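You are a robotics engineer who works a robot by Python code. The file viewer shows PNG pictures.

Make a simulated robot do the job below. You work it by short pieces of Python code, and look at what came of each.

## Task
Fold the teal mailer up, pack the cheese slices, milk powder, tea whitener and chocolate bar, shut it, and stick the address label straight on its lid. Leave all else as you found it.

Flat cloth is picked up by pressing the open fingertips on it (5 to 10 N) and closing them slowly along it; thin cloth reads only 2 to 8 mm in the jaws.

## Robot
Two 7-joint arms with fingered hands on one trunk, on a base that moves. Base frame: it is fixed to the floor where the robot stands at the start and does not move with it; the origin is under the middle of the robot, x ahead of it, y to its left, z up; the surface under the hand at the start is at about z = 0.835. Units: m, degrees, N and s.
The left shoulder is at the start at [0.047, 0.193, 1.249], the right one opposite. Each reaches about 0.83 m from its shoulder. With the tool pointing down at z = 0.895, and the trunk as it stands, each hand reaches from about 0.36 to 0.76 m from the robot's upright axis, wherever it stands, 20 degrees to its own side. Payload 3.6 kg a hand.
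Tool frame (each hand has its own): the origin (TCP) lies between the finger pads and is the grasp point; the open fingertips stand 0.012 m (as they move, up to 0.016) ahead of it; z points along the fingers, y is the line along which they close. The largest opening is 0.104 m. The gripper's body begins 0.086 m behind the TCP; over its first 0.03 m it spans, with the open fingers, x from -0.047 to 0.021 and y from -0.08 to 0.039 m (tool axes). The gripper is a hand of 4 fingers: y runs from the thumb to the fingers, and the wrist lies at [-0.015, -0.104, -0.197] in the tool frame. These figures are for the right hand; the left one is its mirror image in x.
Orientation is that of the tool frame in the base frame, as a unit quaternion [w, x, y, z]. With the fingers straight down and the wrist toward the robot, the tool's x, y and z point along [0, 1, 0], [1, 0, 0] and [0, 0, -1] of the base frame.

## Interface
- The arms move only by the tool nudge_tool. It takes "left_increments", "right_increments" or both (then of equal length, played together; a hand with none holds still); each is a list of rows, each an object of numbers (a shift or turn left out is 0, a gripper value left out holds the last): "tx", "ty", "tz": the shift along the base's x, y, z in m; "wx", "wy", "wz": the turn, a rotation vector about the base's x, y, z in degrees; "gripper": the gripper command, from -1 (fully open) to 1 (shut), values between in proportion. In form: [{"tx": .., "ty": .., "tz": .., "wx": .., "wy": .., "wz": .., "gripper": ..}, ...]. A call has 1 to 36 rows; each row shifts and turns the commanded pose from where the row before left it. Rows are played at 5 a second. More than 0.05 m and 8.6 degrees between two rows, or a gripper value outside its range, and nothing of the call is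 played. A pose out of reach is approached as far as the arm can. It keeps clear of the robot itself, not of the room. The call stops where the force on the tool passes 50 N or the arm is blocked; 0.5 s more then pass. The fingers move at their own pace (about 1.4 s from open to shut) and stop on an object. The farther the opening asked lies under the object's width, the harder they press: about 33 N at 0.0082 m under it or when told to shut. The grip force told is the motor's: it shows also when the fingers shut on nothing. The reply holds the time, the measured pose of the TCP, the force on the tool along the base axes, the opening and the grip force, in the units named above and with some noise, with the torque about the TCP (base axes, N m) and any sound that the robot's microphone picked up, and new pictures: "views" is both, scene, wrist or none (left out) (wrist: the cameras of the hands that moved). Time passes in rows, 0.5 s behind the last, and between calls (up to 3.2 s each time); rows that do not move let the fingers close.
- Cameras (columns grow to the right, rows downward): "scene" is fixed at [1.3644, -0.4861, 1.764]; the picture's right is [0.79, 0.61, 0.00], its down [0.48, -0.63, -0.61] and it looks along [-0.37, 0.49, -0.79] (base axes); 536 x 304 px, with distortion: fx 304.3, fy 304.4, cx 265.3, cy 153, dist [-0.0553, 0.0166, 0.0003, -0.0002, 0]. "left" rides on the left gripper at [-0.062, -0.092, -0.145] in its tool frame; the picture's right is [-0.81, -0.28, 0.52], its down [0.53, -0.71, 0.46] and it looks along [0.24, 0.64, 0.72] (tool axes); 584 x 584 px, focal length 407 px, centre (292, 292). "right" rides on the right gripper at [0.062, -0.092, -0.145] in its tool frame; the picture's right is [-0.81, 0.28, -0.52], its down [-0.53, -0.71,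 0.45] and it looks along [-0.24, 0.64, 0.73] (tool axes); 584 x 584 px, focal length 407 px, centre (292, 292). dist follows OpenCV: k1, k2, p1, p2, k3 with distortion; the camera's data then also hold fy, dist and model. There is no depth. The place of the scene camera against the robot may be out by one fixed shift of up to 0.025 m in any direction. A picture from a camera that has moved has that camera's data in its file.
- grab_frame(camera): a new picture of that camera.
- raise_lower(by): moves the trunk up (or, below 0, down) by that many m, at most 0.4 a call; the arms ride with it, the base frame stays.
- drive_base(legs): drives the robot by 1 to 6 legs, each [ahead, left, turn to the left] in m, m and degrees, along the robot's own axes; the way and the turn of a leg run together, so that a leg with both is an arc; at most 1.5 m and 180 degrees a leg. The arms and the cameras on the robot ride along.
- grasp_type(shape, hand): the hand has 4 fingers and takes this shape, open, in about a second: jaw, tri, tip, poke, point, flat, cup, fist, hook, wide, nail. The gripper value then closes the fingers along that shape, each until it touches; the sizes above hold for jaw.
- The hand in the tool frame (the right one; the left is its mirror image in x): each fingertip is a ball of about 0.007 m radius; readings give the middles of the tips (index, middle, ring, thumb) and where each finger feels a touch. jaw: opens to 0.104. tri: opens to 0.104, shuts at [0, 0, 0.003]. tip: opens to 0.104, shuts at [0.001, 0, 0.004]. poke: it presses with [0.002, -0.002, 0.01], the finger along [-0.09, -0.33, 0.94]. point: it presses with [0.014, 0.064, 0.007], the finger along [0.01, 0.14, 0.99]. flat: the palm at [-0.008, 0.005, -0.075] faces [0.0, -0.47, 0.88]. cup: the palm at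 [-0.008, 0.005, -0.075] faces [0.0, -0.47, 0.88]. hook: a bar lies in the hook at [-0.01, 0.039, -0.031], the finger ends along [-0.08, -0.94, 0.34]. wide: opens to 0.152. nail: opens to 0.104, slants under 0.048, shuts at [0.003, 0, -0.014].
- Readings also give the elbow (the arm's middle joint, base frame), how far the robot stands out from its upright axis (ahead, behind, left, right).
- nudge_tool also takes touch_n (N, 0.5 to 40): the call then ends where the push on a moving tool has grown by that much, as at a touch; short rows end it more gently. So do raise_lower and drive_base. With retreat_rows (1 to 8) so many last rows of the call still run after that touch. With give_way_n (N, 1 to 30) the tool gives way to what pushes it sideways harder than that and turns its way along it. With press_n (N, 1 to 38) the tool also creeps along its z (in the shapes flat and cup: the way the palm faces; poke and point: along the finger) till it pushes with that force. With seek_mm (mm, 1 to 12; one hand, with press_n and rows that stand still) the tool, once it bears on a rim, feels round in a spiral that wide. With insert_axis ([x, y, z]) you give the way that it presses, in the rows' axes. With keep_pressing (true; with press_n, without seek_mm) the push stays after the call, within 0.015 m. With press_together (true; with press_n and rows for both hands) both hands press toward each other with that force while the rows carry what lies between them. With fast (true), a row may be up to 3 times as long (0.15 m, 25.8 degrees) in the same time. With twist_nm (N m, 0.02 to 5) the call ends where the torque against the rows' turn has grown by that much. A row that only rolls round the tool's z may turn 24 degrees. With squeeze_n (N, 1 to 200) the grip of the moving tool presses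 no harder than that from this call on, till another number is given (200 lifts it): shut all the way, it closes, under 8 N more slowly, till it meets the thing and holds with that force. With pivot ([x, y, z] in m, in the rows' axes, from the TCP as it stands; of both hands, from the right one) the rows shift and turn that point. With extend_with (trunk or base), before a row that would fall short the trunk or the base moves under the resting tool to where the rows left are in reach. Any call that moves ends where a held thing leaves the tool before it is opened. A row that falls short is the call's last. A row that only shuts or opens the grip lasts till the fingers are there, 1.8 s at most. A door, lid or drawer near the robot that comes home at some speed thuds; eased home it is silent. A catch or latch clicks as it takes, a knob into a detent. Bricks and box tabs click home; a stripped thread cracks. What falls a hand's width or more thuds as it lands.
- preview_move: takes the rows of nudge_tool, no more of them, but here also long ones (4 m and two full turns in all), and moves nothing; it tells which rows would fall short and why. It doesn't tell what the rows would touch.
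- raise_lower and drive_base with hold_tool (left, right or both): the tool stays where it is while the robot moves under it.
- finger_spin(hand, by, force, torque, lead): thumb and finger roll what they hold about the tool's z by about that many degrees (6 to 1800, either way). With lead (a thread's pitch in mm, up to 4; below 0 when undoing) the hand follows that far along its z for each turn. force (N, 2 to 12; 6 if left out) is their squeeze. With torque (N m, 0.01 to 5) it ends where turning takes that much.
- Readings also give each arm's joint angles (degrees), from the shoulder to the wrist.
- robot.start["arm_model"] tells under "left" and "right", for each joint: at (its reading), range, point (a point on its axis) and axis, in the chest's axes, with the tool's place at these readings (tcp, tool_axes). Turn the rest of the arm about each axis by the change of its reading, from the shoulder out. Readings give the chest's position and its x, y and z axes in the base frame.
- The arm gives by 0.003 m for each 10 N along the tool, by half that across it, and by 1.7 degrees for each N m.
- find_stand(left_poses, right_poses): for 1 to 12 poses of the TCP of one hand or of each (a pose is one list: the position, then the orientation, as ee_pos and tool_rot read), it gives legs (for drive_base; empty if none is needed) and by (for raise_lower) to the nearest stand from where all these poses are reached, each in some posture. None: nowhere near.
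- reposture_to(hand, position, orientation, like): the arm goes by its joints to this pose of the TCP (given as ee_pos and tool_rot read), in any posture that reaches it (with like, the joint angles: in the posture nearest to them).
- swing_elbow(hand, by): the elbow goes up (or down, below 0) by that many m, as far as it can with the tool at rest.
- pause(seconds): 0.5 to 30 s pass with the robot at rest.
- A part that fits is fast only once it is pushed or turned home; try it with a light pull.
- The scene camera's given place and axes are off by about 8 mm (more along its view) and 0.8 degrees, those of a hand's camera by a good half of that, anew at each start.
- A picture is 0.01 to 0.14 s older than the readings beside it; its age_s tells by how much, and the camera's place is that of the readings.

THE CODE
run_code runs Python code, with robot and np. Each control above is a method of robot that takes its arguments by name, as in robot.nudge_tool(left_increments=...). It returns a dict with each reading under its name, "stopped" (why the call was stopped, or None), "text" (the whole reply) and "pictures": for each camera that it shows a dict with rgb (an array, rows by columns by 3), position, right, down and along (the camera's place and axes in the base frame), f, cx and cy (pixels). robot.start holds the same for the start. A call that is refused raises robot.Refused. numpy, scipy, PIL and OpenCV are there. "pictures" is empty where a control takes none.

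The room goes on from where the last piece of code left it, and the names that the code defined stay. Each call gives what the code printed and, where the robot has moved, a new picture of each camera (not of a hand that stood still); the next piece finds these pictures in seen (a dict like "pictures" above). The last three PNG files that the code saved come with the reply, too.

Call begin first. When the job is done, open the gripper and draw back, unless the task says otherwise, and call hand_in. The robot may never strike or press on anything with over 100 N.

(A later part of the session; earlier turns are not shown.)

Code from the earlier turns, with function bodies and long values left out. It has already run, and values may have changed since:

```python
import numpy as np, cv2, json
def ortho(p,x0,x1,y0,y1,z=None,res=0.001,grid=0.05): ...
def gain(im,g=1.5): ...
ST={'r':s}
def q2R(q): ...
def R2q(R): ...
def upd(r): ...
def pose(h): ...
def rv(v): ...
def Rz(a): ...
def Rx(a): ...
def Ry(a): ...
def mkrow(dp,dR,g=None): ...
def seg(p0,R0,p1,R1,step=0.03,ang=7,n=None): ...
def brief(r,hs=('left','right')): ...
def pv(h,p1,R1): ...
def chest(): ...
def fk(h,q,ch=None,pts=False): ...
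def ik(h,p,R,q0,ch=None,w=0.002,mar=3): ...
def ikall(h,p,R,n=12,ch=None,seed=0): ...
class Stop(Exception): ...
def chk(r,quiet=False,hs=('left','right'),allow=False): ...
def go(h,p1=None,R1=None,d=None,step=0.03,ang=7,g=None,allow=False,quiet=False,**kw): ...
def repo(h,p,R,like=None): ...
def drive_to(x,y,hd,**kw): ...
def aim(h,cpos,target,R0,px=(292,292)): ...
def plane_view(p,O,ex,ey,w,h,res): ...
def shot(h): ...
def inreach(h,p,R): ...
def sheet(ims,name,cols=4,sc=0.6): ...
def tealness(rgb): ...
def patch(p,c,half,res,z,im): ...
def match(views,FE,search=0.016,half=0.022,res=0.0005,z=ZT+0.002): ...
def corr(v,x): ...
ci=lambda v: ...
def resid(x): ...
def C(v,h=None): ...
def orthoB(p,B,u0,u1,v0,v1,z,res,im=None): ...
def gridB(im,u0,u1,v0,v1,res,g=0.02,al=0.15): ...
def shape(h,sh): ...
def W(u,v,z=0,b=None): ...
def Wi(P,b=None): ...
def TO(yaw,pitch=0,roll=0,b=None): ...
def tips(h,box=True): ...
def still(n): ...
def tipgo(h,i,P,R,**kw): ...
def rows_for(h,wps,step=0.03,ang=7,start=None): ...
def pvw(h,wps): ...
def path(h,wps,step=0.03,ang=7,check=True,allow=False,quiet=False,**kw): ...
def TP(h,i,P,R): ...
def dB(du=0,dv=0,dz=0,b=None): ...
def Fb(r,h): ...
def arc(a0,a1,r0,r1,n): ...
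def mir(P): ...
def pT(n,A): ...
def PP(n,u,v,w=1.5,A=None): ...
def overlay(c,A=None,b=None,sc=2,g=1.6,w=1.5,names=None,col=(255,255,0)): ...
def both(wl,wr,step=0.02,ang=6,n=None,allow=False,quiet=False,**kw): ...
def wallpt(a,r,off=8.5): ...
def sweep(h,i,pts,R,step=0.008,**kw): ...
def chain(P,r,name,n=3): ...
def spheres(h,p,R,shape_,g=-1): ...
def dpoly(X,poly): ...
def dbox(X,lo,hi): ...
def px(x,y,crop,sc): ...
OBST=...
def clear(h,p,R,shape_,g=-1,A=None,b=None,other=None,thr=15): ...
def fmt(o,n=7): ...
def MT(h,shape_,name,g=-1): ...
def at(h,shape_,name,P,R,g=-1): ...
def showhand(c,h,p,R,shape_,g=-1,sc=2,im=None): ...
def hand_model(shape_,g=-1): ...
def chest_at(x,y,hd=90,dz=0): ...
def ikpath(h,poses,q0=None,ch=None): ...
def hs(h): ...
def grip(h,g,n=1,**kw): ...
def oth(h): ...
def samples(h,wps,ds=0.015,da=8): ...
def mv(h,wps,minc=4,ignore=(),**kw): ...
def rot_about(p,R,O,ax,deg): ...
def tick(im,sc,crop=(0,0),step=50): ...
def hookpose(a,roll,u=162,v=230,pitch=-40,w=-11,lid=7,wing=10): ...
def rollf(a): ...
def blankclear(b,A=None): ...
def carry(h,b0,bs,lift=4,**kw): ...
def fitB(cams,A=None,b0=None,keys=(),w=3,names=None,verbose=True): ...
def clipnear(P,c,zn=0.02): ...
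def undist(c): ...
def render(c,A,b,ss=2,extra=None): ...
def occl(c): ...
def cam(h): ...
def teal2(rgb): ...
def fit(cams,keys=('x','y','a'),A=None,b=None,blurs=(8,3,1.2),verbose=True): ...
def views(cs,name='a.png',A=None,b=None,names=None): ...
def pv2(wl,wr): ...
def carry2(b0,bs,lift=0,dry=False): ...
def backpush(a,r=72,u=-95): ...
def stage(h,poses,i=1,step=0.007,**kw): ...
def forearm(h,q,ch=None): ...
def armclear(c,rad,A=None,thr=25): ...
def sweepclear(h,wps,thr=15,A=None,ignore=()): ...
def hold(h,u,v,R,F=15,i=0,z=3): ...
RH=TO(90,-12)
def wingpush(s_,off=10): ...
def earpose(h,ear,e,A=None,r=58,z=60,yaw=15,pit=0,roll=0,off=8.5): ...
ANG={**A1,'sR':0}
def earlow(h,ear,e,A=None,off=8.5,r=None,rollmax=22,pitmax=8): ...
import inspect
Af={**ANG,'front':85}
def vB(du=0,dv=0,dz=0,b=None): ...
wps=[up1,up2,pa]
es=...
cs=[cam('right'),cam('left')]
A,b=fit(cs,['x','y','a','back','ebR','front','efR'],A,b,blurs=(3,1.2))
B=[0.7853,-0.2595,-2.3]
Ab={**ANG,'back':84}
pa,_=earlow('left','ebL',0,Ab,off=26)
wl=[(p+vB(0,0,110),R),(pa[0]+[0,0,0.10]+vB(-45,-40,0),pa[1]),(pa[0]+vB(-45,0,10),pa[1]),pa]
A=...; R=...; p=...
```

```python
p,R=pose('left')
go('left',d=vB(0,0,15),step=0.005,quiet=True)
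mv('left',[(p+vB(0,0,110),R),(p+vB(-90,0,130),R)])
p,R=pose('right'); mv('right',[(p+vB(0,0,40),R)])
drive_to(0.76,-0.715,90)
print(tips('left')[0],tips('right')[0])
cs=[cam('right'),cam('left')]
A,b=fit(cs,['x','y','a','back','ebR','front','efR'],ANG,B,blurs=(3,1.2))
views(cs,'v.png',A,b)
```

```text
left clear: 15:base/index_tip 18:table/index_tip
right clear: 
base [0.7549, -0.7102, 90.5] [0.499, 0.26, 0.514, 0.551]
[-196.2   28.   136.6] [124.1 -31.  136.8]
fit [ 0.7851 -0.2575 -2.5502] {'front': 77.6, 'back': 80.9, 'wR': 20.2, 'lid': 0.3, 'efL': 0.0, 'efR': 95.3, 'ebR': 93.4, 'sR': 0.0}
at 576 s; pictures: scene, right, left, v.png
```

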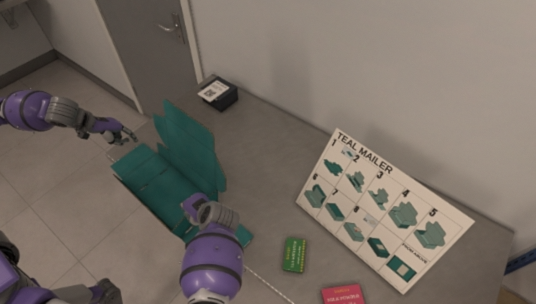

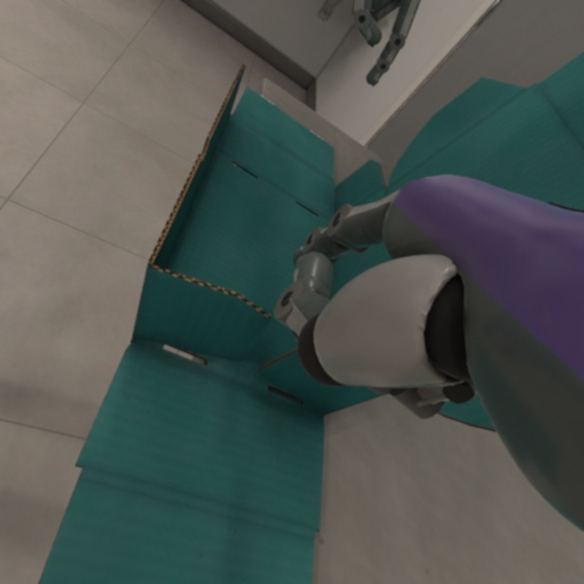

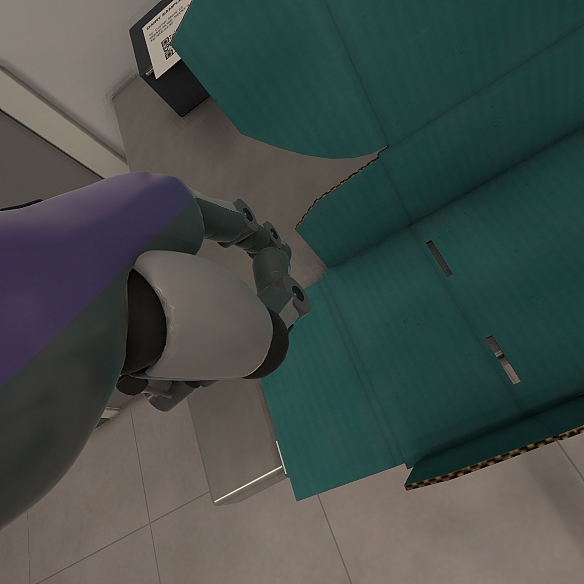

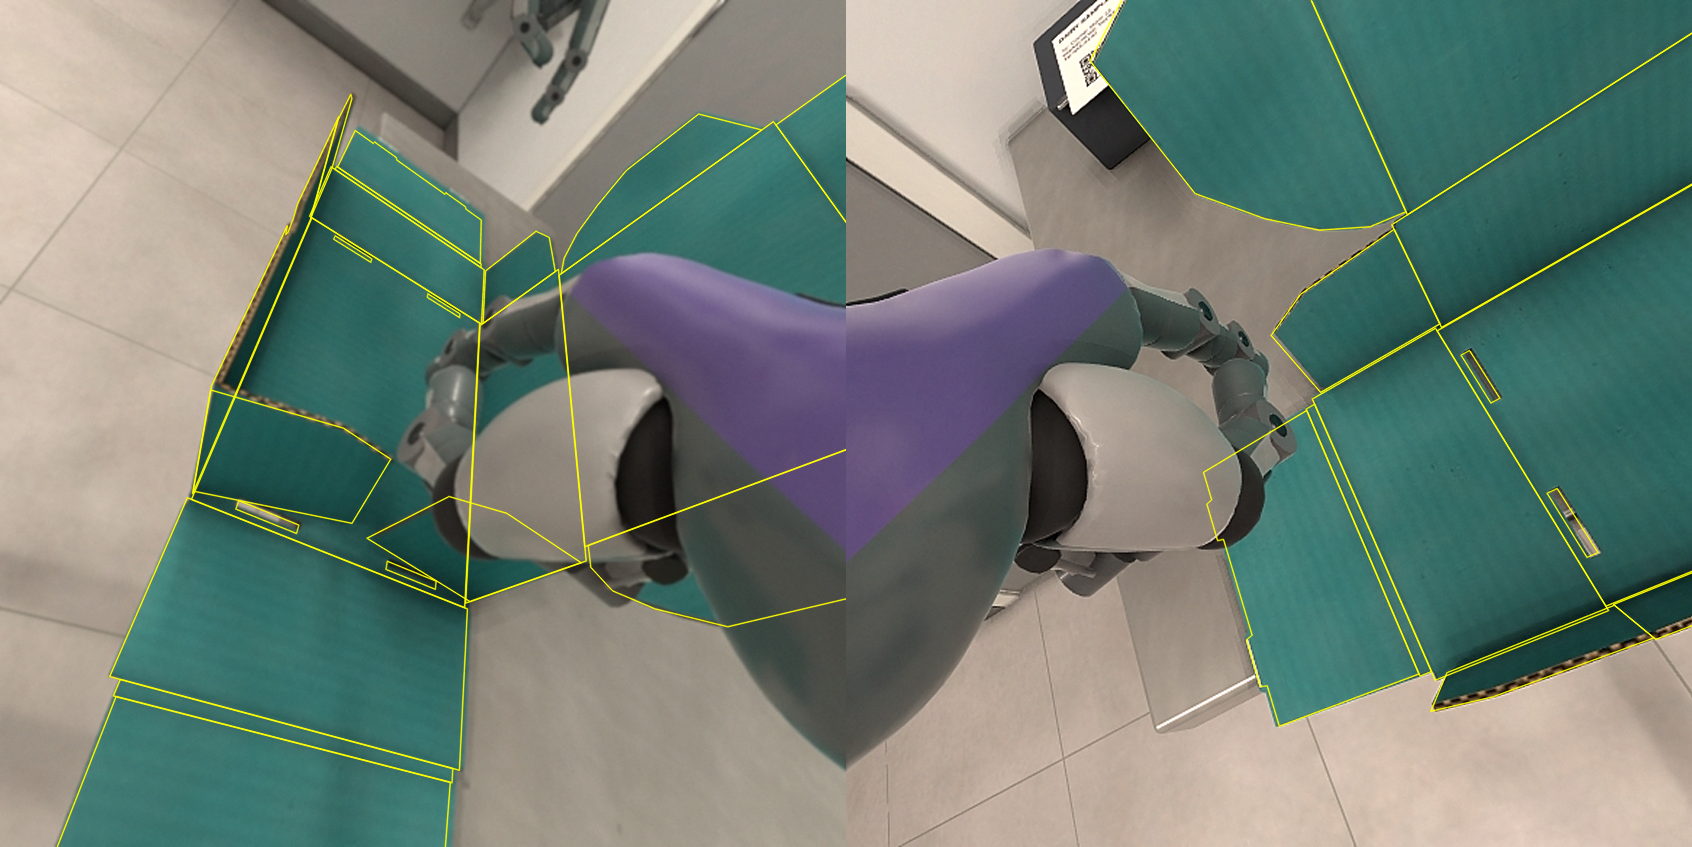

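```python
ANG.update(front=77.5,back=80.7,efR=95.8,ebR=93.4); B=[0.7851,-0.258,-2.5]
RH=TO(90,-12)
mv('right',[at('right','point','index',W(42,20,130),RH),at('right','point','index',W(42,20,28),RH)],step=0.02)
hold('right',42,20,RH,16)
Ab={**ANG,'back':83}
pa,_=earlow('left','ebL',0,Ab,off=26)
p,R=pose('left')
wl=[(pa[0]+[0,0,0.09]+vB(-48,-50,0),pa[1]),(pa[0]+vB(-45,-5,15),pa[1]),(pa[0]+[0,0,0.002],pa[1])]
print(fmt(sweepclear('left',wl,30)))
print(pvw('left',wl))
```

```text
right clear: 18:base/index_tip 21:table/index_tip 24:efR/ring
R p [ 0.8393 -0.2984  0.8574] F [0.1, 0.8, 0.7] T [0.05, 0.0, 0.0] w 0.0 gf 0.1 J [92.3, 38.6, -104.7, 117.4, 38.9, -74.7, 94.2]
STOPPED: stopped in row 4 (right hand): the force on the tool changed by as much as was asked; the commanded pose now lies on the row's line, as far along as the tool got
  > right_touch: [[0.0135, 0.0651, 0.0063], -, -, -]
  > right joints allow a turn about the tool's z of: [100.0, -50.0]
  > stops so far: 1
  > stopped in row 4 (right hand): the force on the tool changed by as much as was asked; the commanded pose now lies on the row's line, as far along as the tool got
hold [42.9 22.  10.3] [ 2.3 -4.1 14.4]
6:table/index_tip 14:ebL/index 20:sL/index_tip 24:tL/index_tip 25:iL/index_tip
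left hand would fall short: row 13, 14 (row 13: the arm is stretched; short by 0.011 m and 0.0 degrees; the last pose is in reach with the trunk moved by -0.05 m; with extend_with the robot looks for a place from which the rows are in reach)
at 585 s; pictures: scene, right
```

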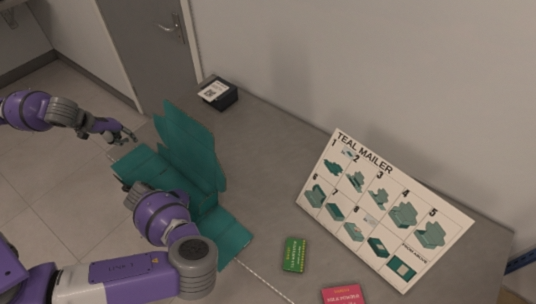

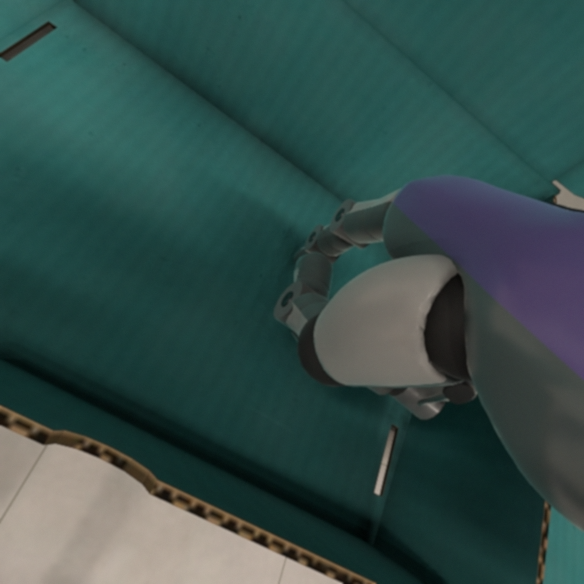

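```python
for du,pit_ in [(-25,0),(-30,0),(-35,0)]:
    wl=[(pa[0]+[0,0,0.09]+vB(-40,-50,0),pa[1]),(pa[0]+vB(du,-22,20),pa[1]),(pa[0]+vB(du/2,-3,8),pa[1]),(pa[0]+[0,0,0.002],pa[1])]
    print(du,fmt(sweepclear('left',wl,30)),'|',pvw('left',wl+[earlow('left','ebL',e,Ab)[0] for e in [0,30,60,90,126]])[:150])
```

```text
-25 2:ebL/index_tip 6:table/index_tip 18:sL/index_tip 21:tL/index_tip 22:iL/index_tip | left hand would fall short: row 14, 15 (row 14: the arm is stretched; short by 0.028 m and 0.0 degrees; another posture of the arm reaches the last po
-30 4:ebL/index 6:table/index_tip 18:sL/index_tip 20:tL/index_tip 22:iL/index_tip | left hand would fall short: row 14, 15 (row 14: the arm is stretched; short by 0.029 m and 0.0 degrees; another posture of the arm reaches the last po
-35 6:table/index_tip 7:ebL/index 19:sL/index_tip 20:tL/index_tip 21:iL/index_tip | left hand would fall short: row 14, 15 (row 14: the arm is stretched; short by 0.031 m and 0.0 degrees; another posture of the arm reaches the last po
at 585 s; pictures: scene
```

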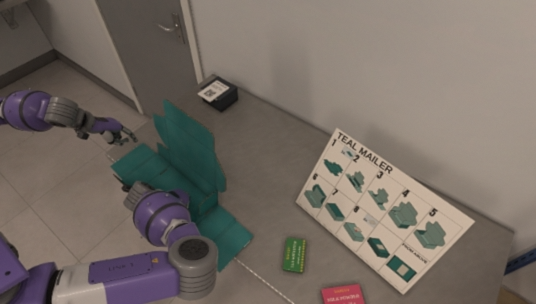

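```python
r=drive_to(0.745,-0.672,90,hold_tool='both')
print(tips('right')[0],Fb(r,'right'),tips('left')[0])
wl=[(pa[0]+[0,0,0.09]+vB(-48,-50,0),pa[1]),(pa[0]+vB(-42,-10,18),pa[1]),(pa[0]+[0,0,0.002],pa[1])]
print(fmt(sweepclear('left',wl,30)),'|',pvw('left',wl+[earlow('left','ebL',e,Ab)[0] for e in [0,30,60,90,126]]))
```

```text
base [0.752, -0.6755, 89.8] [0.458, 0.26, 0.52, 0.447]
[39.1 26.   9. ] [ 2.7 -3.4 14.4] [-196.7   24.8  138.5]
6:table/index_tip 11:ebL/index 19:sL/index_tip 23:tL/index_tip 24:iL/index_tip | every row is in reach
at 587 s; pictures: scene, right
```

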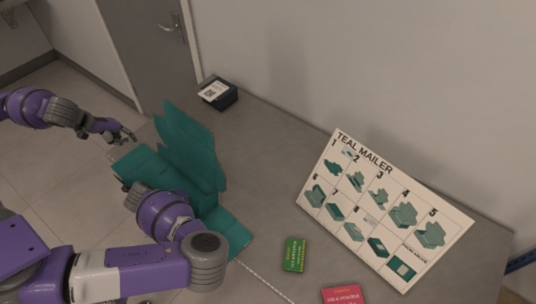

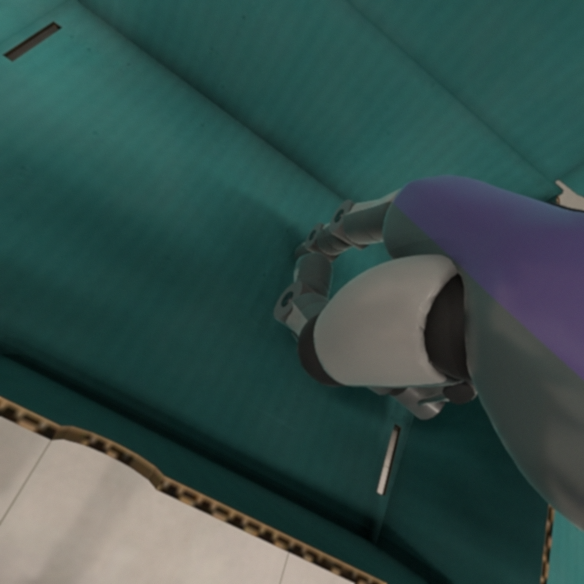

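```python
cs=[cam('right'),cam('left')]
A,b=fit(cs[1:],['x','y','a','back','front'],ANG,B,blurs=(5,3,1.2))
A2,b2=fit(cs[:1],['x','y'],ANG,b,blurs=(5,3,1.2))
views(cs,'v.png',A,b)
```

```text
fit [ 0.7855 -0.2581 -2.5775] {'front': 75.7, 'back': 81.1, 'wR': 20.2, 'lid': 0.3, 'efL': 0.0, 'efR': 95.8, 'ebR': 93.4, 'sR': 0.0}
fit [ 0.7853 -0.2585 -2.5775] {'front': 77.5, 'back': 80.7, 'wR': 20.2, 'lid': 0.3, 'efL': 0.0, 'efR': 95.8, 'ebR': 93.4, 'sR': 0.0}
at 587 s; pictures: v.png
```

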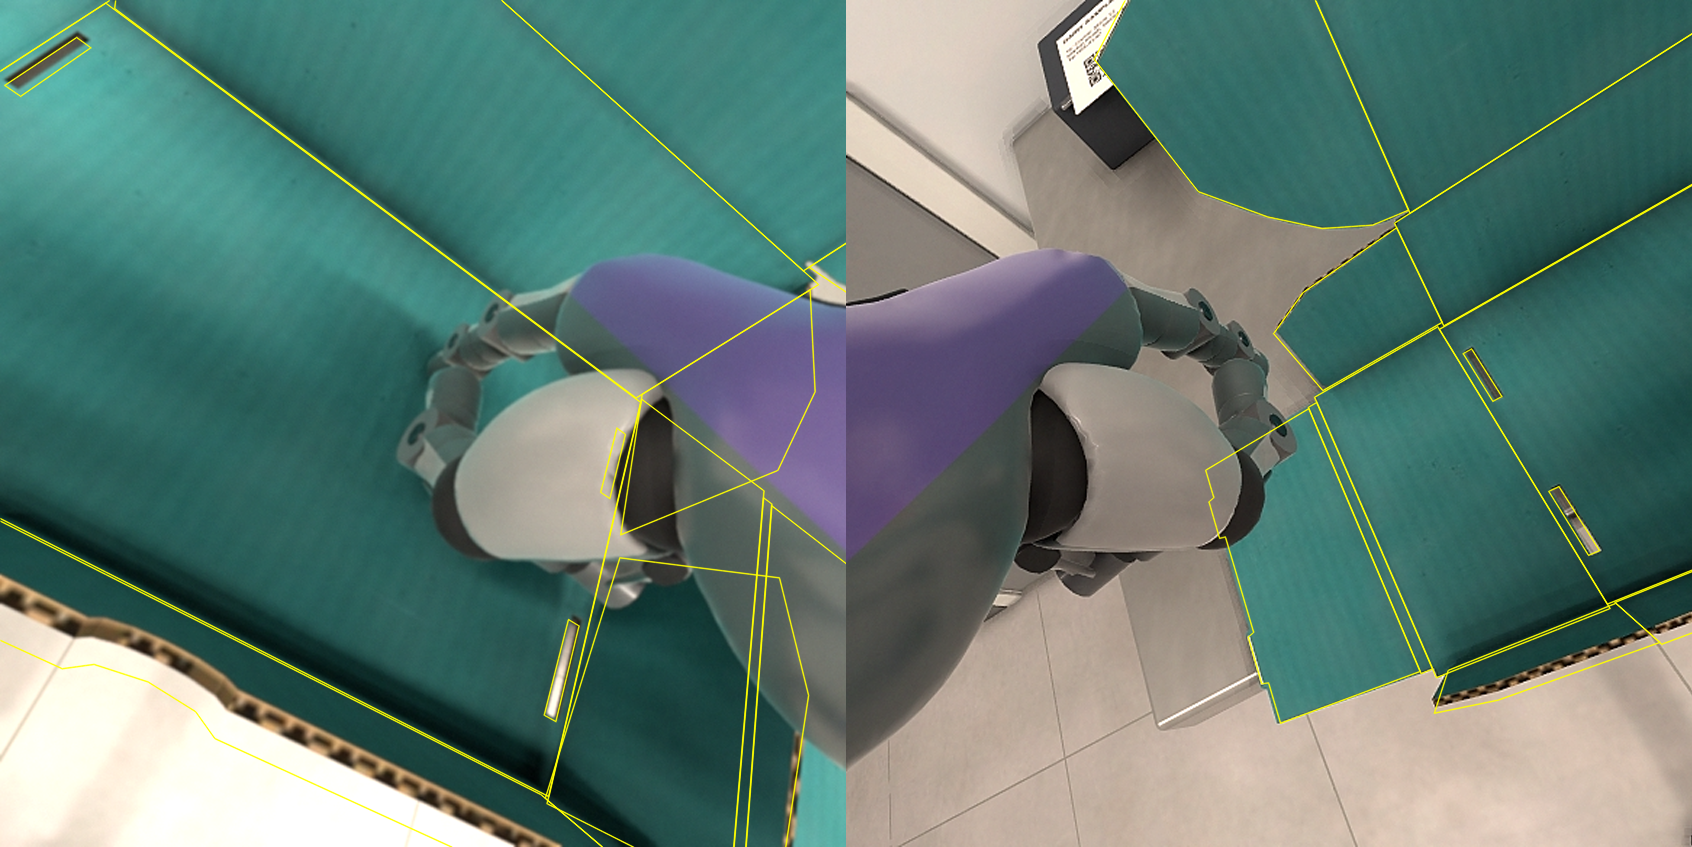

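```python
ANG.update(front=79.5)
mv('left',wl,step=0.02)
print(tips('left')[0])
Ab={**ANG,'back':85}
for es in [[0,5,10],[15,20,25,30],[36,42,48,55],[62,70,78,85],[92,100,108],[114,119,123]]:
    r=stage('left',[earlow('left','ebL',e,Ab)[0] for e in es],i=0)
    if np.linalg.norm(Fb(r,'left'))>4.5: break
else:
    robot.pause(seconds=2)
    r=stage('left',[earlow('left','ebL',e,Ab)[0] for e in [118,110,100,90,80,70,60]],i=0)
    go('left',d=vB(-15,-10,70),quiet=True)
cs=[cam('left'),cam('right')]
A,b=fit(cs,['back','ebL'],{**ANG,'back':80,'ebL':91},B)
views(cs,'v.png',A,b)
```

```text
left clear: 6:table/index_tip 11:ebL/index 19:sL/index_tip 23:tL/index_tip 24:iL/index_tip
[-189.5  107.8   11.5]
[-189.    81.6   16.8] [-0.   0.6  0. ] [0] other [ 1.4 -1.7 16.9]
[-180.5   60.1   18.4] [-0.2  1.3 -0.1] [0] other [ 1.8 -1.3 15.4]
[-166.9   41.7   27.5] [-0.6  0.9 -0.3] [0] other [ 1.8 -0.6 16. ]
[-137.3   23.    27.2] [-0.8  0.   0. ] [0] other [ 1.9 -1.  16.3]
[-116.6   25.6   35.1] [-1.   0.  -0.1] [0] other [ 1.9 -1.5 16.2]
[-97.8  31.9  31.8] [-1.5 -0.6  0.1] [0] other [ 2.1 -1.  16.1]
[-163.3   37.    25.1] [-0.  -0.1  0.2] [] other [ 1.3 -0.7 15.8]
fit [ 0.7851 -0.258  -2.5   ] {'front': 79.5, 'back': 81.6, 'wR': 20.2, 'lid': 0.3, 'efL': 0.0, 'efR': 95.8, 'ebR': 93.4, 'sR': 0.0, 'ebL': 90.4}
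at 614 s; pictures: scene, left, v.png
```

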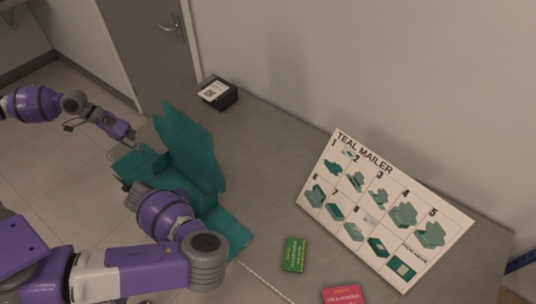

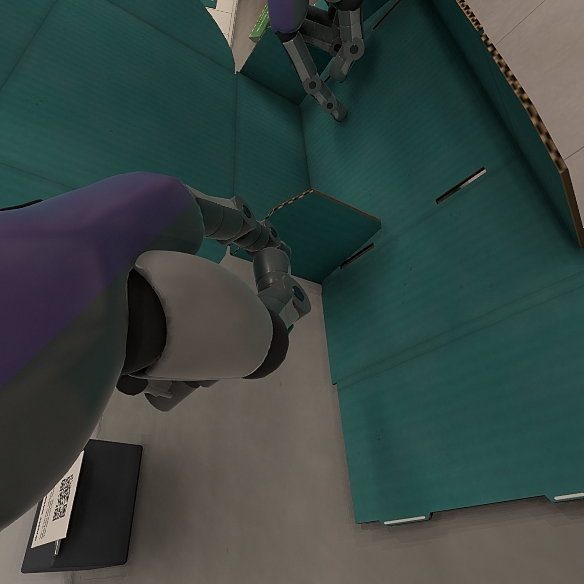

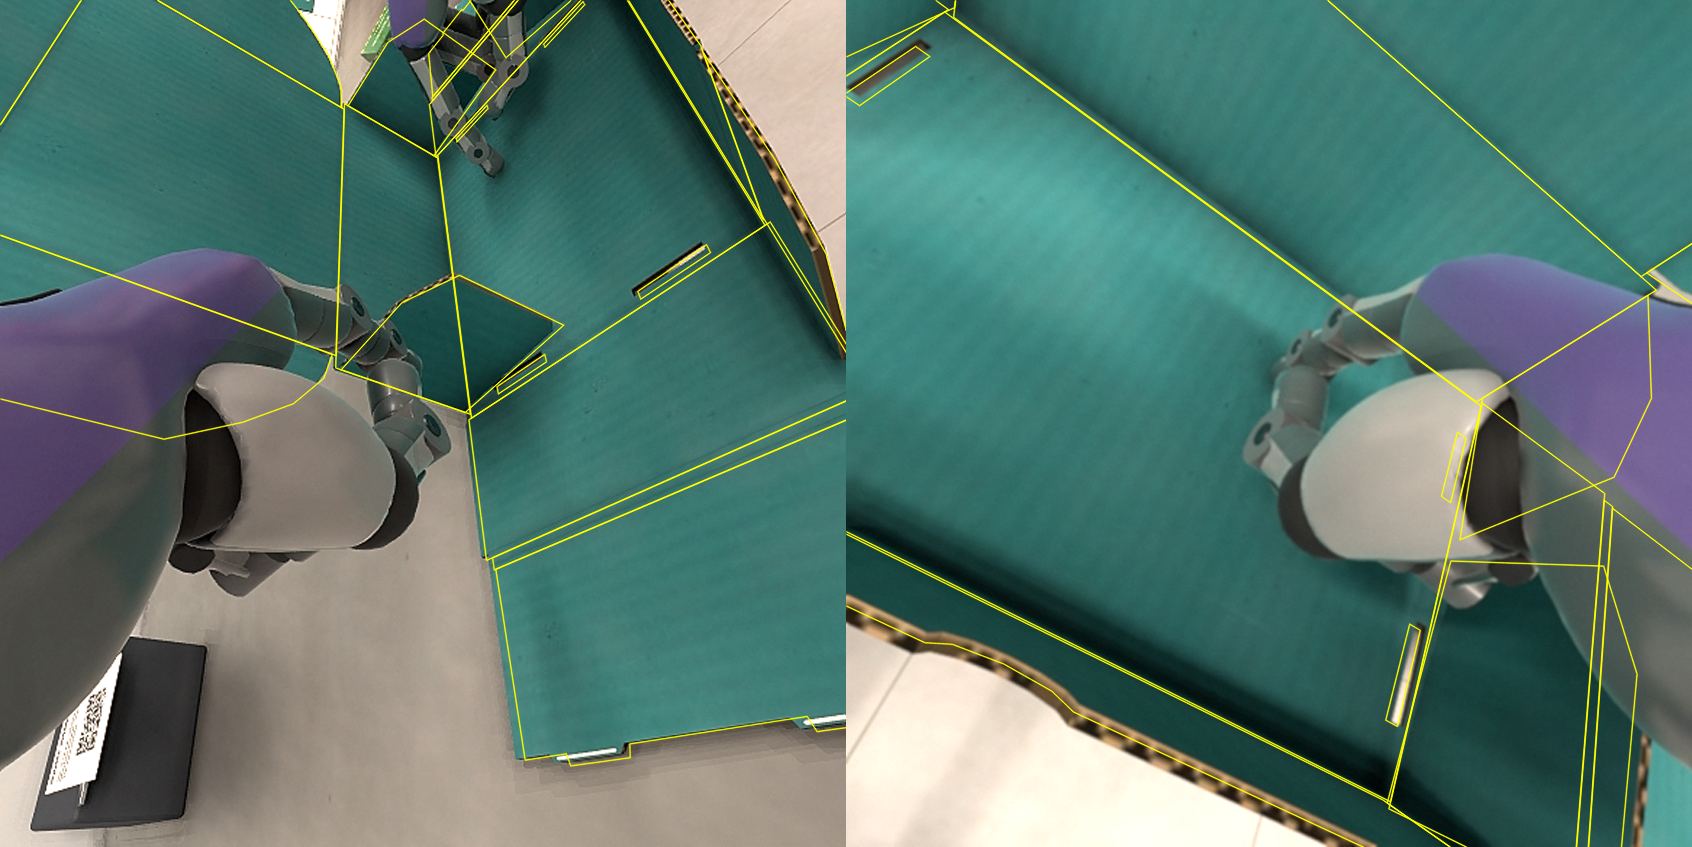

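```python
ANG.update(back=81.5,ebL=90.4,front=80)
Af={**ANG,'front':84}
pa,_=earlow('left','efL',0,Af,off=28)
p,R=pose('left')
wl=[(p+vB(-10,-5,25),R),(pa[0]+[0,0,0.095],pa[1]),pa]
print(fmt(sweepclear('left',wl,30)),'|',pvw('left',wl+[earlow('left','efL',e,Af)[0] for e in [0,30,60,90,126]]))
mv('left',wl,step=0.025)
print(tips('left')[0])
for es in [[0,5,10],[15,20,25,30],[36,42,48,55],[62,70,78,85],[92,100,108],[114,118,121]]:
    r=stage('left',[earlow('left','efL',e,Af)[0] for e in es],i=0)
    if np.linalg.norm(Fb(r,'left'))>4.5: break
else:
    robot.pause(seconds=2)
    r=stage('left',[earlow('left','efL',e,Af)[0] for e in [118,110,100,90,80,70,60]],i=0)
    go('left',d=vB(-15,0,70),quiet=True)
cs=[cam('left'),cam('right')]
A,b=fit(cs,['front','efL','back','ebL'],{**ANG,'efL':91},B)
views(cs,'v.png',A,b)
```

```text
9:efL/index 21:sL/index_tip | every row is in reach
left clear: 9:efL/index 21:sL/index_tip
[-187.9 -109.2   14.6]
[-188.7  -78.4   11.2] [ 0.1 -0.3 -0. ] [0] other [ 0.9  0.3 14.9]
[-185.2  -60.6   20.4] [-0.8 -0.5 -0.8] [0] other [ 0.5  0.2 15.6]
[-164.8  -37.7   25.3] [-0.9 -0.6 -0.8] [0] other [ 1.4 -0.1 16.4]
[-135.6  -28.7   30.9] [-0.7  0.2 -0.2] [0] other [ 1.  -0.7 15.8]
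[-114.2  -23.9   32.7] [-0.7  0.4 -0.4] [0] other [ 1.1 -0.8 16. ]
[-103.8  -29.5   33.5] [-0.8  0.4 -0.1] [0] other [ 1.  -0.  15.9]
[-162.8  -35.1   28. ] [0.  0.1 0.4] [] other [ 0.2 -0.5 16.3]
fit [ 0.7851 -0.258  -2.5   ] {'front': 74.0, 'back': 91.9, 'wR': 20.2, 'lid': 0.3, 'efL': 85.5, 'efR': 95.8, 'ebR': 93.4, 'sR': 0.0, 'ebL': 94.7}
at 638 s; pictures: scene, left, v.png
```

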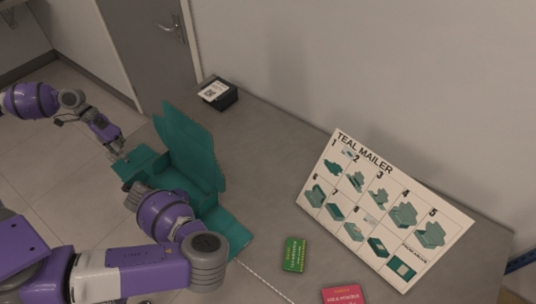

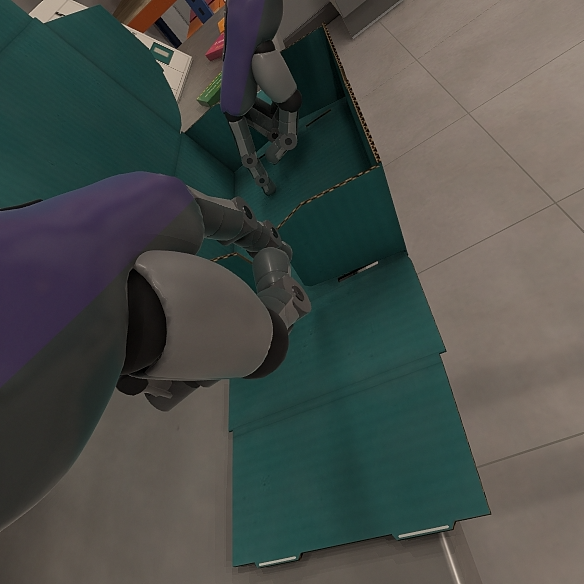

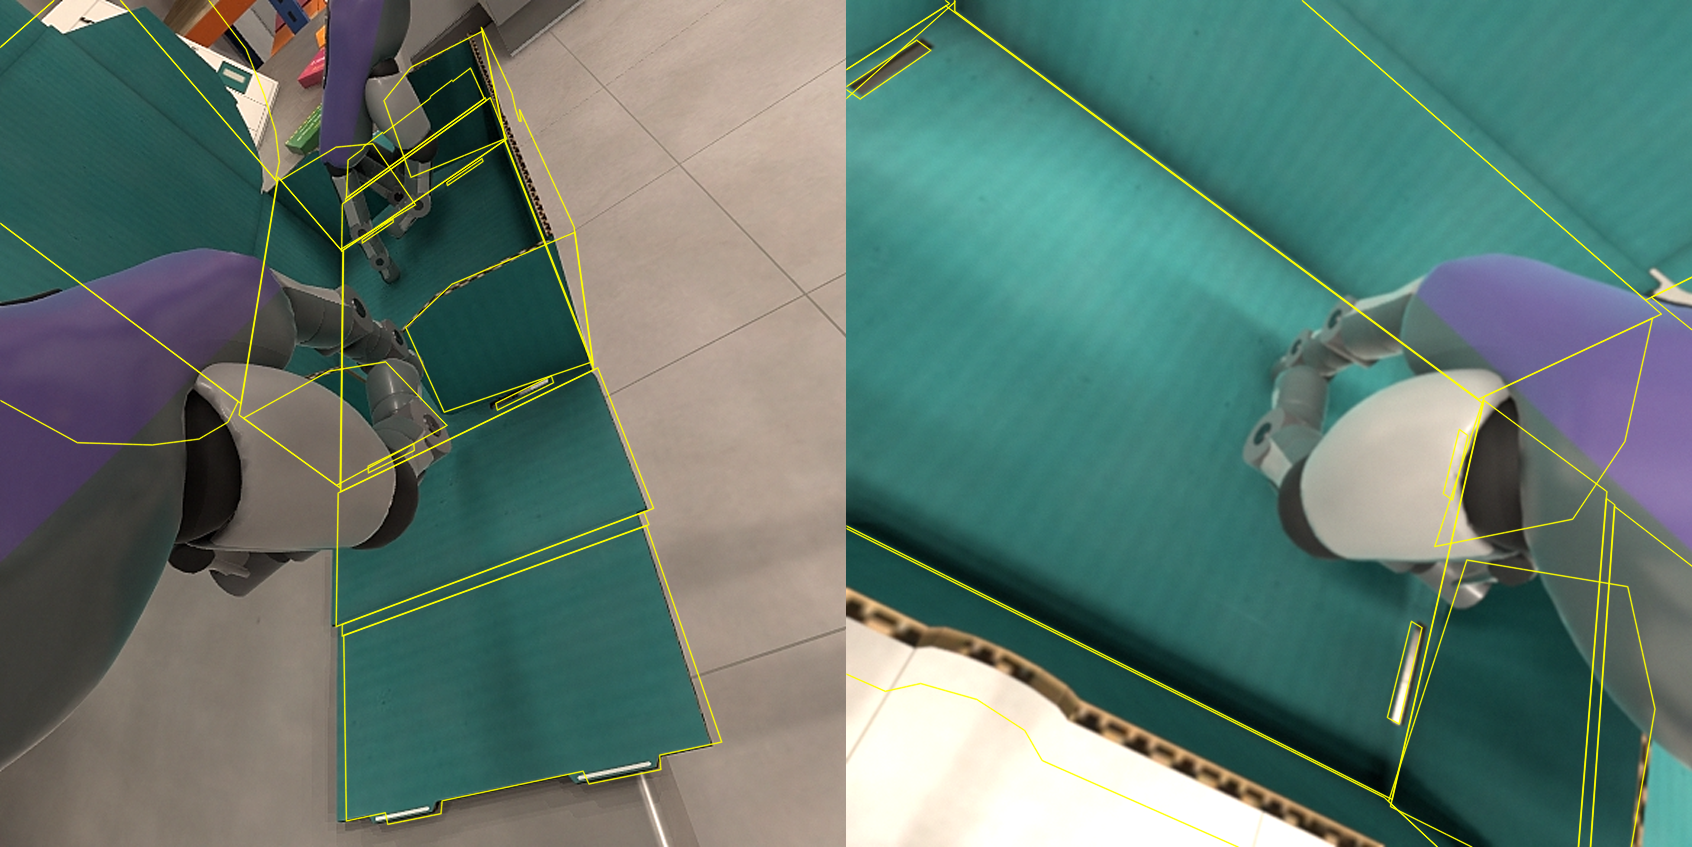

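```python
A,b=fit(cs[:1],['front','efL','back','ebL'],{**ANG,'efL':90,'front':80},B,blurs=(2,1.2))
print(OBST)
for g in [-1,-.5,0,.3,.6,.8,1]:
    print(g,[np.round(MT('left','jaw',n,g)*1000,1).tolist() for n in ['index','middle','ring','thumb']])
```

```text
fit [ 0.7851 -0.258  -2.5   ] {'front': 78.3, 'back': 85.2, 'wR': 20.2, 'lid': 0.3, 'efL': 88.6, 'efR': 95.8, 'ebR': 93.4, 'sR': 0.0, 'ebL': 90.9}
{'disp': ([0.505, 0.145, 0.8355], [0.625, 0.27, 0.912]), 'label': ([0.522, 0.115, 0.908], [0.607, 0.236, 0.915]), 'tea': ([1.17, -0.23, 0.8355], [1.29, -0.11, 0.858]), 'milk': ([1.34, -0.26, 0.8355], [1.49, -0.12, 0.86]), 'cheese': ([1.47, -0.27, 0.8355], [1.6, -0.16, 0.86]), 'table': ([0.405, -0.295, 0.78], [1.77, 0.33, 0.8355]), 'wall': ([0, 0.335, 0], [2.5, 0.5, 2.5]), 'stand': ([1.12, -0.01, 0.8355], [1.57, 0.18, 0.85])}
-1 [[-6.0, 59.0, 4.0], [11.0, 59.0, 4.0], [28.0, 59.0, 0.0], [-0.0, -59.0, 3.0]]
-0.5 [[-6.0, 46.0, 4.0], [11.0, 46.0, 4.0], [28.0, 46.0, 0.0], [-0.0, -46.0, 3.0]]
0 [[-6.0, 33.0, 4.0], [11.0, 33.0, 4.0], [28.0, 33.0, 0.0], [-0.0, -33.0, 3.0]]
0.3 [[-6.0, 25.2, 4.0], [11.0, 25.2, 4.0], [28.0, 25.2, 0.0], [-0.0, -25.2, 3.0]]
0.6 [[-6.0, 17.4, 4.0], [11.0, 17.4, 4.0], [28.0, 17.4, 0.0], [-0.0, -17.4, 3.0]]
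0.8 [[-6.0, 12.2, 4.0], [11.0, 12.2, 4.0], [28.0, 12.2, 0.0], [-0.0, -12.2, 3.0]]
1 [[-6.0, 7.0, 4.0], [11.0, 7.0, 4.0], [28.0, 7.0, 0.0], [-0.0, -7.0, 3.0]]
at 638 s; pictures: none, as the robot has not moved
```

```python
ANG.update(efL=89.5,front=79.5,back=81.5)
def sideA(h,a0,a1,a2=None,A=None):
    S='L' if h=='left' else 'R'
    return {**(A or ANG),'s'+S:a0,'t'+S:a1,'i'+S:a1 if a2 is None else a2}
def ipt(h,A,r,v,off=8.5):
    S='L' if h=='left' else 'R'; sg=-1 if h=='left' else 1
    return PP('i'+S,sg*(217+r),v,1.5-off,A)
def TS(h,pit,yaw=0,roll=0):   # pointing inward; yaw>0 turns tool y toward +v
    return TO(yaw,pit,roll) if h=='left' else TO(180-yaw,pit,-roll)
def g_of(d): return float(np.clip(1-(d-14)/52,-1,1))
def draw(frames,name='d.png',sc=1.25):
    ims=[]
    for h,(p,R),g,A,txt in frames:
        sg=-1 if h=='left' else 1; S='L' if h=='left' else 'R'
        im=np.full((int(330*sc),int(440*sc),3),255,np.uint8)
        X=lambda s,z:(int((s+0)*sc),int((270-z)*sc))
        cv2.line(im,X(0,0),X(440,0),(150,150,150),1)
        c,rad,nm=spheres(h,p,R,'jaw',g); Xb=Wi(c)
        for q,r_,n_ in zip(Xb,rad,nm):
            cv2.circle(im,X(sg*q[0],q[2]),int(r_*1000*sc),(200,60,60) if 'thumb' in n_ else (60,60,200) if n_[:3] in('ind','mid','rin') else (150,150,150),1)
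        pts=[(0,0,1.5),PP('s'+S,sg*129,0,1.5,A),PP('s'+S,sg*211,0,1.5,A),PP('t'+S,sg*217,0,1.5,A),PP('i'+S,sg*295,0,1.5,A)]
        for a,b_ in zip(pts,pts[1:]): cv2.line(im,X(sg*a[0],a[2]),X(sg*b_[0],b_[2]),(0,130,120),3)
        cv2.putText(im,txt,(5,15),0,0.5,(0,0,0),1); ims.append(im)
    sheet(ims,name,3,1)
h='left'; fr=[]
for a0,pit in [(0,62),(15,62),(35,58),(55,50),(75,38),(90,25)]:
    A=sideA(h,a0,14*min(1,a0/35)); P=ipt(h,A,58,-65)
    po=at(h,'jaw','thumb',W(*P),TS(h,pit),0.3)
    print(a0,np.round(P),fmt(clear(h,*po,'jaw',0.3,A,other=hs('right'),thr=20)))
    fr.append((h,po,0.3,A,f'a0 {a0}'))
draw(fr)
```

```text
0 [-275.  -65.   -7.] -4:iL/thumb 0:iL/thumb_tip 4:table/thumb 9:table/thumb_tip 17:table/wrist
15 [-269.  -65.   44.] 0:iL/thumb_tip 2:iL/thumb
35 [-234.  -65.  101.] 0:iL/thumb_tip 5:iL/thumb
55 [-194.  -65.  131.] 0:iL/thumb_tip 5:iL/thumb
75 [-146.  -65.  145.] 0:iL/thumb_tip 6:iL/thumb 18:iL/ring_tip 20:iL/middle_tip
90 [-108.  -65.  145.] 0:iL/thumb_tip 6:iL/thumb 18:iL/ring_tip 19:iL/middle_tip
at 638 s; pictures: d.png
```

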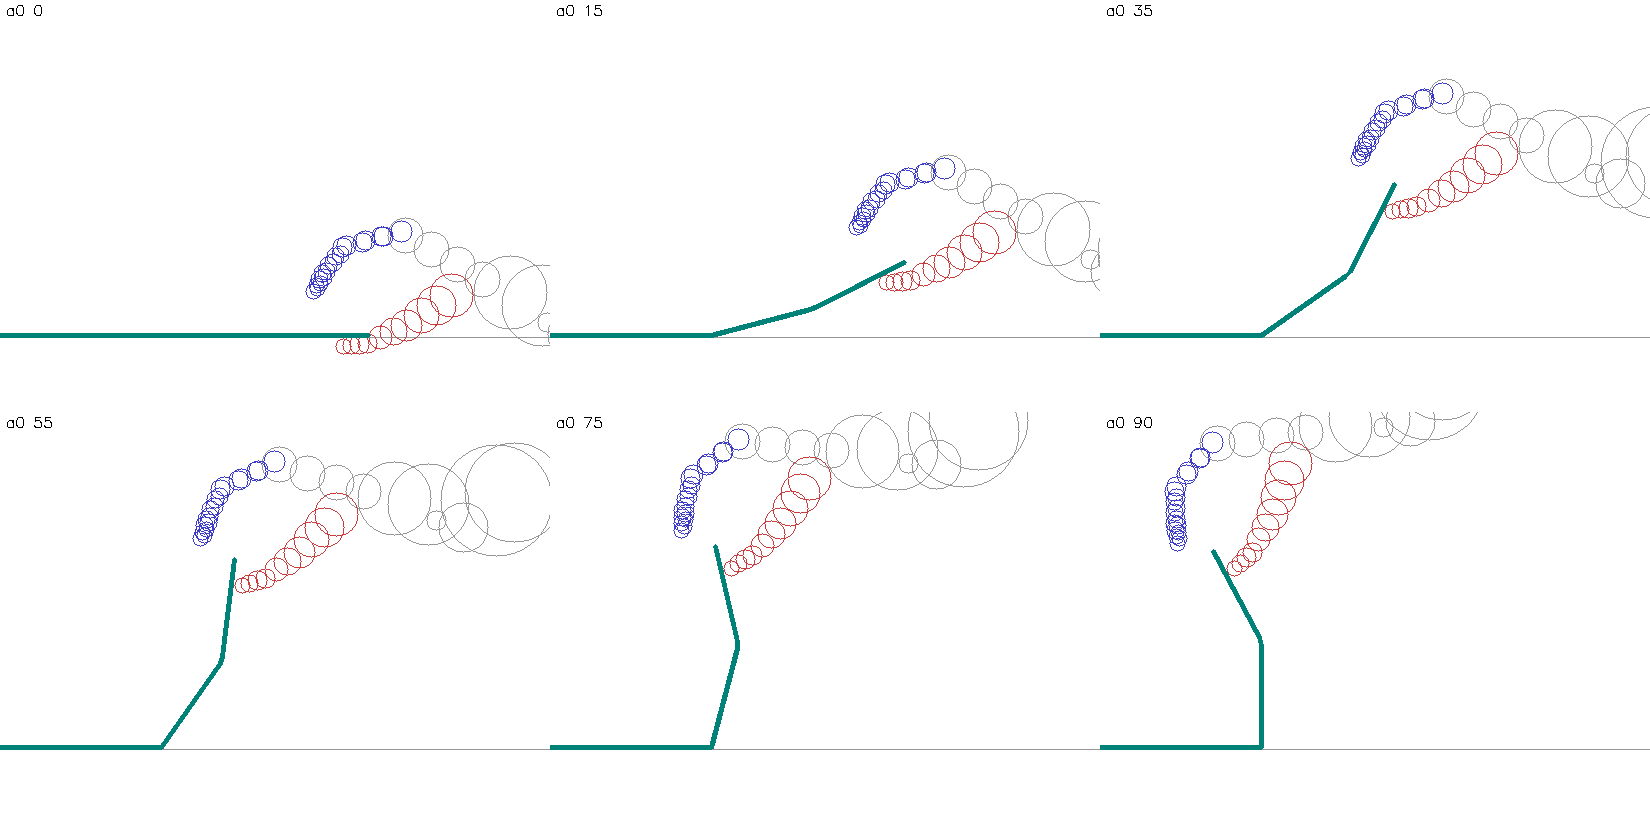

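```python
def thumbA(h,a0,yaw,pit,r=55,v=-66,g=0.0,off=8.5,a1=None,roll=0):
    A=sideA(h,a0,14*min(1,max(a0,0)/35) if a1 is None else a1); P=ipt(h,A,r,v,off)
    return at(h,'jaw','thumb',W(*P),TS(h,pit,yaw,roll),g),A
h='left'; q0=np.array(ST['r']['left_joint angles']); print(q0)
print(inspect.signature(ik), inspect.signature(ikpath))
for yaw in [30,45,60,75,90]:
    for pit in [35,45,55]:
        po,A=thumbA(h,0,yaw,pit,v=-69,off=12)
        res=ik(h,*po,q0)
        print(yaw,pit,fmt(clear(h,*po,'jaw',0,A,other=hs('right'),thr=20),4),'|',np.round(res[0]),np.round(res[1:],3) if len(res)>1 else '')
```

```text
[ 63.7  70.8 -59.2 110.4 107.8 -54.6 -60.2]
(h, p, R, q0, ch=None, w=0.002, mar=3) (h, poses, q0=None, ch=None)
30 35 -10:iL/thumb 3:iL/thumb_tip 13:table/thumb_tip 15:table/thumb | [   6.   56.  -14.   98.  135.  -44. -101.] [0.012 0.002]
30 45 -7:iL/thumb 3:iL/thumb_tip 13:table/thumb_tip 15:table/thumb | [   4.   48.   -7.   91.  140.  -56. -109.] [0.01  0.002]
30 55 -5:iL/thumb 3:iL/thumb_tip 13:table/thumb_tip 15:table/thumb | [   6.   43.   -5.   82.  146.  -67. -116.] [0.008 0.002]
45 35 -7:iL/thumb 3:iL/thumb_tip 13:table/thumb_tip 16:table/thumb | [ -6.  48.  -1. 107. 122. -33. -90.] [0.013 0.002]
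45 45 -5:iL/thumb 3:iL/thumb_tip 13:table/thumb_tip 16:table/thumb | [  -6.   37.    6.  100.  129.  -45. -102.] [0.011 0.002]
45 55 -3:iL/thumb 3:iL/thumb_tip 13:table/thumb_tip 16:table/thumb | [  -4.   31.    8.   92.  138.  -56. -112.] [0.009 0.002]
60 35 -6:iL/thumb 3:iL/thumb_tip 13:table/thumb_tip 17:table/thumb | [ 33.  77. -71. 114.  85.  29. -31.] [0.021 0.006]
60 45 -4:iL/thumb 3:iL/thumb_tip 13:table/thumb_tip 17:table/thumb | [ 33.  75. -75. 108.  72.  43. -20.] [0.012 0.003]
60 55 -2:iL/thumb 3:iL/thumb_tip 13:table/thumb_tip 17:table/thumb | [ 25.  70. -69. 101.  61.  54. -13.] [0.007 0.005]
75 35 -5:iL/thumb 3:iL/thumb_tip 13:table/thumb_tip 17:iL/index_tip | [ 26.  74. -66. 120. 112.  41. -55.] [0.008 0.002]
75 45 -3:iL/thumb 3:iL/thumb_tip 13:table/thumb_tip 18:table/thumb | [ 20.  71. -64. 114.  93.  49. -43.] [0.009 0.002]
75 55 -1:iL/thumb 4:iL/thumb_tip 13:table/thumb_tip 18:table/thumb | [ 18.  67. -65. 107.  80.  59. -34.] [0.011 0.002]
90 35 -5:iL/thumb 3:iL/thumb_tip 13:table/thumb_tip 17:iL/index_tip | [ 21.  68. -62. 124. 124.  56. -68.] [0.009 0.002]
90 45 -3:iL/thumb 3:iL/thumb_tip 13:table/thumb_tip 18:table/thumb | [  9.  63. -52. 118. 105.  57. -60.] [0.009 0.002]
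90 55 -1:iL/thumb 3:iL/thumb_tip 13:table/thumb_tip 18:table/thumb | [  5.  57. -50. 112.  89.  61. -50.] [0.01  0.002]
at 638 s; pictures: none, as the robot has not moved
```

```python
def planA(h,yaw0=55,pit0=48,yaw1=35,pit1=35):
    out=[]
    for a0 in [0,4,8,14,20,28,36,45,54,63,72,81,90]:
        f=a0/90
        out.append(thumbA(h,a0,yaw0+(yaw1-yaw0)*f,pit0+(pit1-pit0)*f,r=55,v=-66+8*min(1,a0/25),off=8.5))
    return out
for prm in [(55,48,35,35),(45,48,30,35),(65,50,45,35)]:
    pl=planA(h,*prm)
    pre1=thumbA(h,0,prm[0],prm[1],v=-66,off=22)[0]; pre0=(pre1[0]+vB(-10,-60,0),pre1[1]); preU=(pre0[0]+[0,0,0.09],pre0[1])
    print(prm,pvw(h,[preU,pre0,pre1]+[p_[0] for p_ in pl[::3]]))
    print('  ',fmt(clear(h,*pre1,'jaw',0,ANG,other=hs('right'),thr=25),4))
    for po,A in pl[::3]: print('  ',A['sL'],fmt(clear(h,*po,'jaw',0,A,other=hs('right'),thr=20),4))
```

```text
(55, 48, 35, 35) every row is in reach
   0:iL/thumb 10:table/thumb_tip 13:iL/thumb_tip 14:table/thumb
   0 -7:iL/thumb 0:iL/thumb_tip 10:table/thumb_tip 14:table/thumb
   14 -7:iL/thumb 0:iL/thumb_tip
   36 0:iL/thumb_tip 1:iL/thumb 18:iL/ring_tip
   63 0:iL/thumb_tip 3:iL/thumb 15:iL/ring_tip 19:iL/ring
   90 0:iL/thumb_tip 5:iL/thumb 17:iL/ring_tip 19:iL/middle_tip
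(45, 48, 30, 35) every row is in reach
   -2:iL/thumb 10:table/thumb_tip 13:table/thumb 13:iL/thumb_tip
   0 -9:iL/thumb 0:iL/thumb_tip 10:table/thumb_tip 13:table/thumb
   14 -10:iL/thumb 0:iL/thumb_tip
   36 0:iL/thumb_tip 2:iL/thumb
   63 0:iL/thumb_tip 4:iL/thumb 18:iL/ring_tip
   90 0:iL/thumb_tip 5:iL/thumb 19:iL/ring_tip
(65, 50, 45, 35) every row is in reach
   2:iL/thumb 10:table/thumb_tip 13:iL/thumb_tip 15:table/thumb
   0 -6:iL/thumb 0:iL/thumb_tip 10:table/thumb_tip 15:table/thumb
   14 -6:iL/thumb 0:iL/thumb_tip
   36 0:iL/thumb_tip 0:iL/thumb 15:iL/ring_tip 20:iL/middle_tip
   63 0:iL/thumb_tip 3:iL/thumb 13:iL/ring_tip 15:iL/middle_tip
   90 0:iL/thumb_tip 4:iL/thumb 16:iL/ring_tip 16:iL/middle_tip
at 638 s; pictures: scene
```

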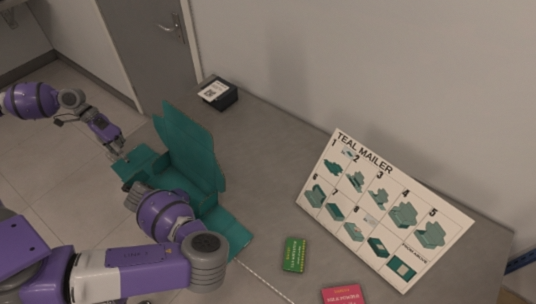

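```python
prm=(60,50,40,35)
pl=planA(h,*prm)
pre1=thumbA(h,0,prm[0],prm[1],v=-67,off=25)[0]; pre0=(pre1[0]+vB(-10,-60,0),pre1[1]); preU=(pre0[0]+[0,0,0.11],pre0[1])
p,R=pose('left'); mv('left',[(p+vB(-30,-30,35),R)])
shape('left','jaw'); grip('left',0.0,squeeze_n=15)
print(ST['r']['left_fingertips'],ST['r']['left_grip_width'])
mv('left',[preU,pre0],step=0.025)
print(tips('left'))
views([cam('left'),cam('right')],'v.png',ANG,B)
```

```text
left clear: 
[[-0.006, 0.0329, 0.0035], [0.0104, 0.0328, 0.005], [0.0273, 0.0344, -0.0002], [0.0003, -0.0331, 0.0028]] 0.051
left clear: 18:iL/middle_tip
[[-253.1  -93.9   23.8]
 [-266.8  -84.7   22.7]
 [-282.9  -78.8   27.3]
 [-279.6 -128.9  -27.8]]
at 646 s; pictures: scene, right, left, v.png
```

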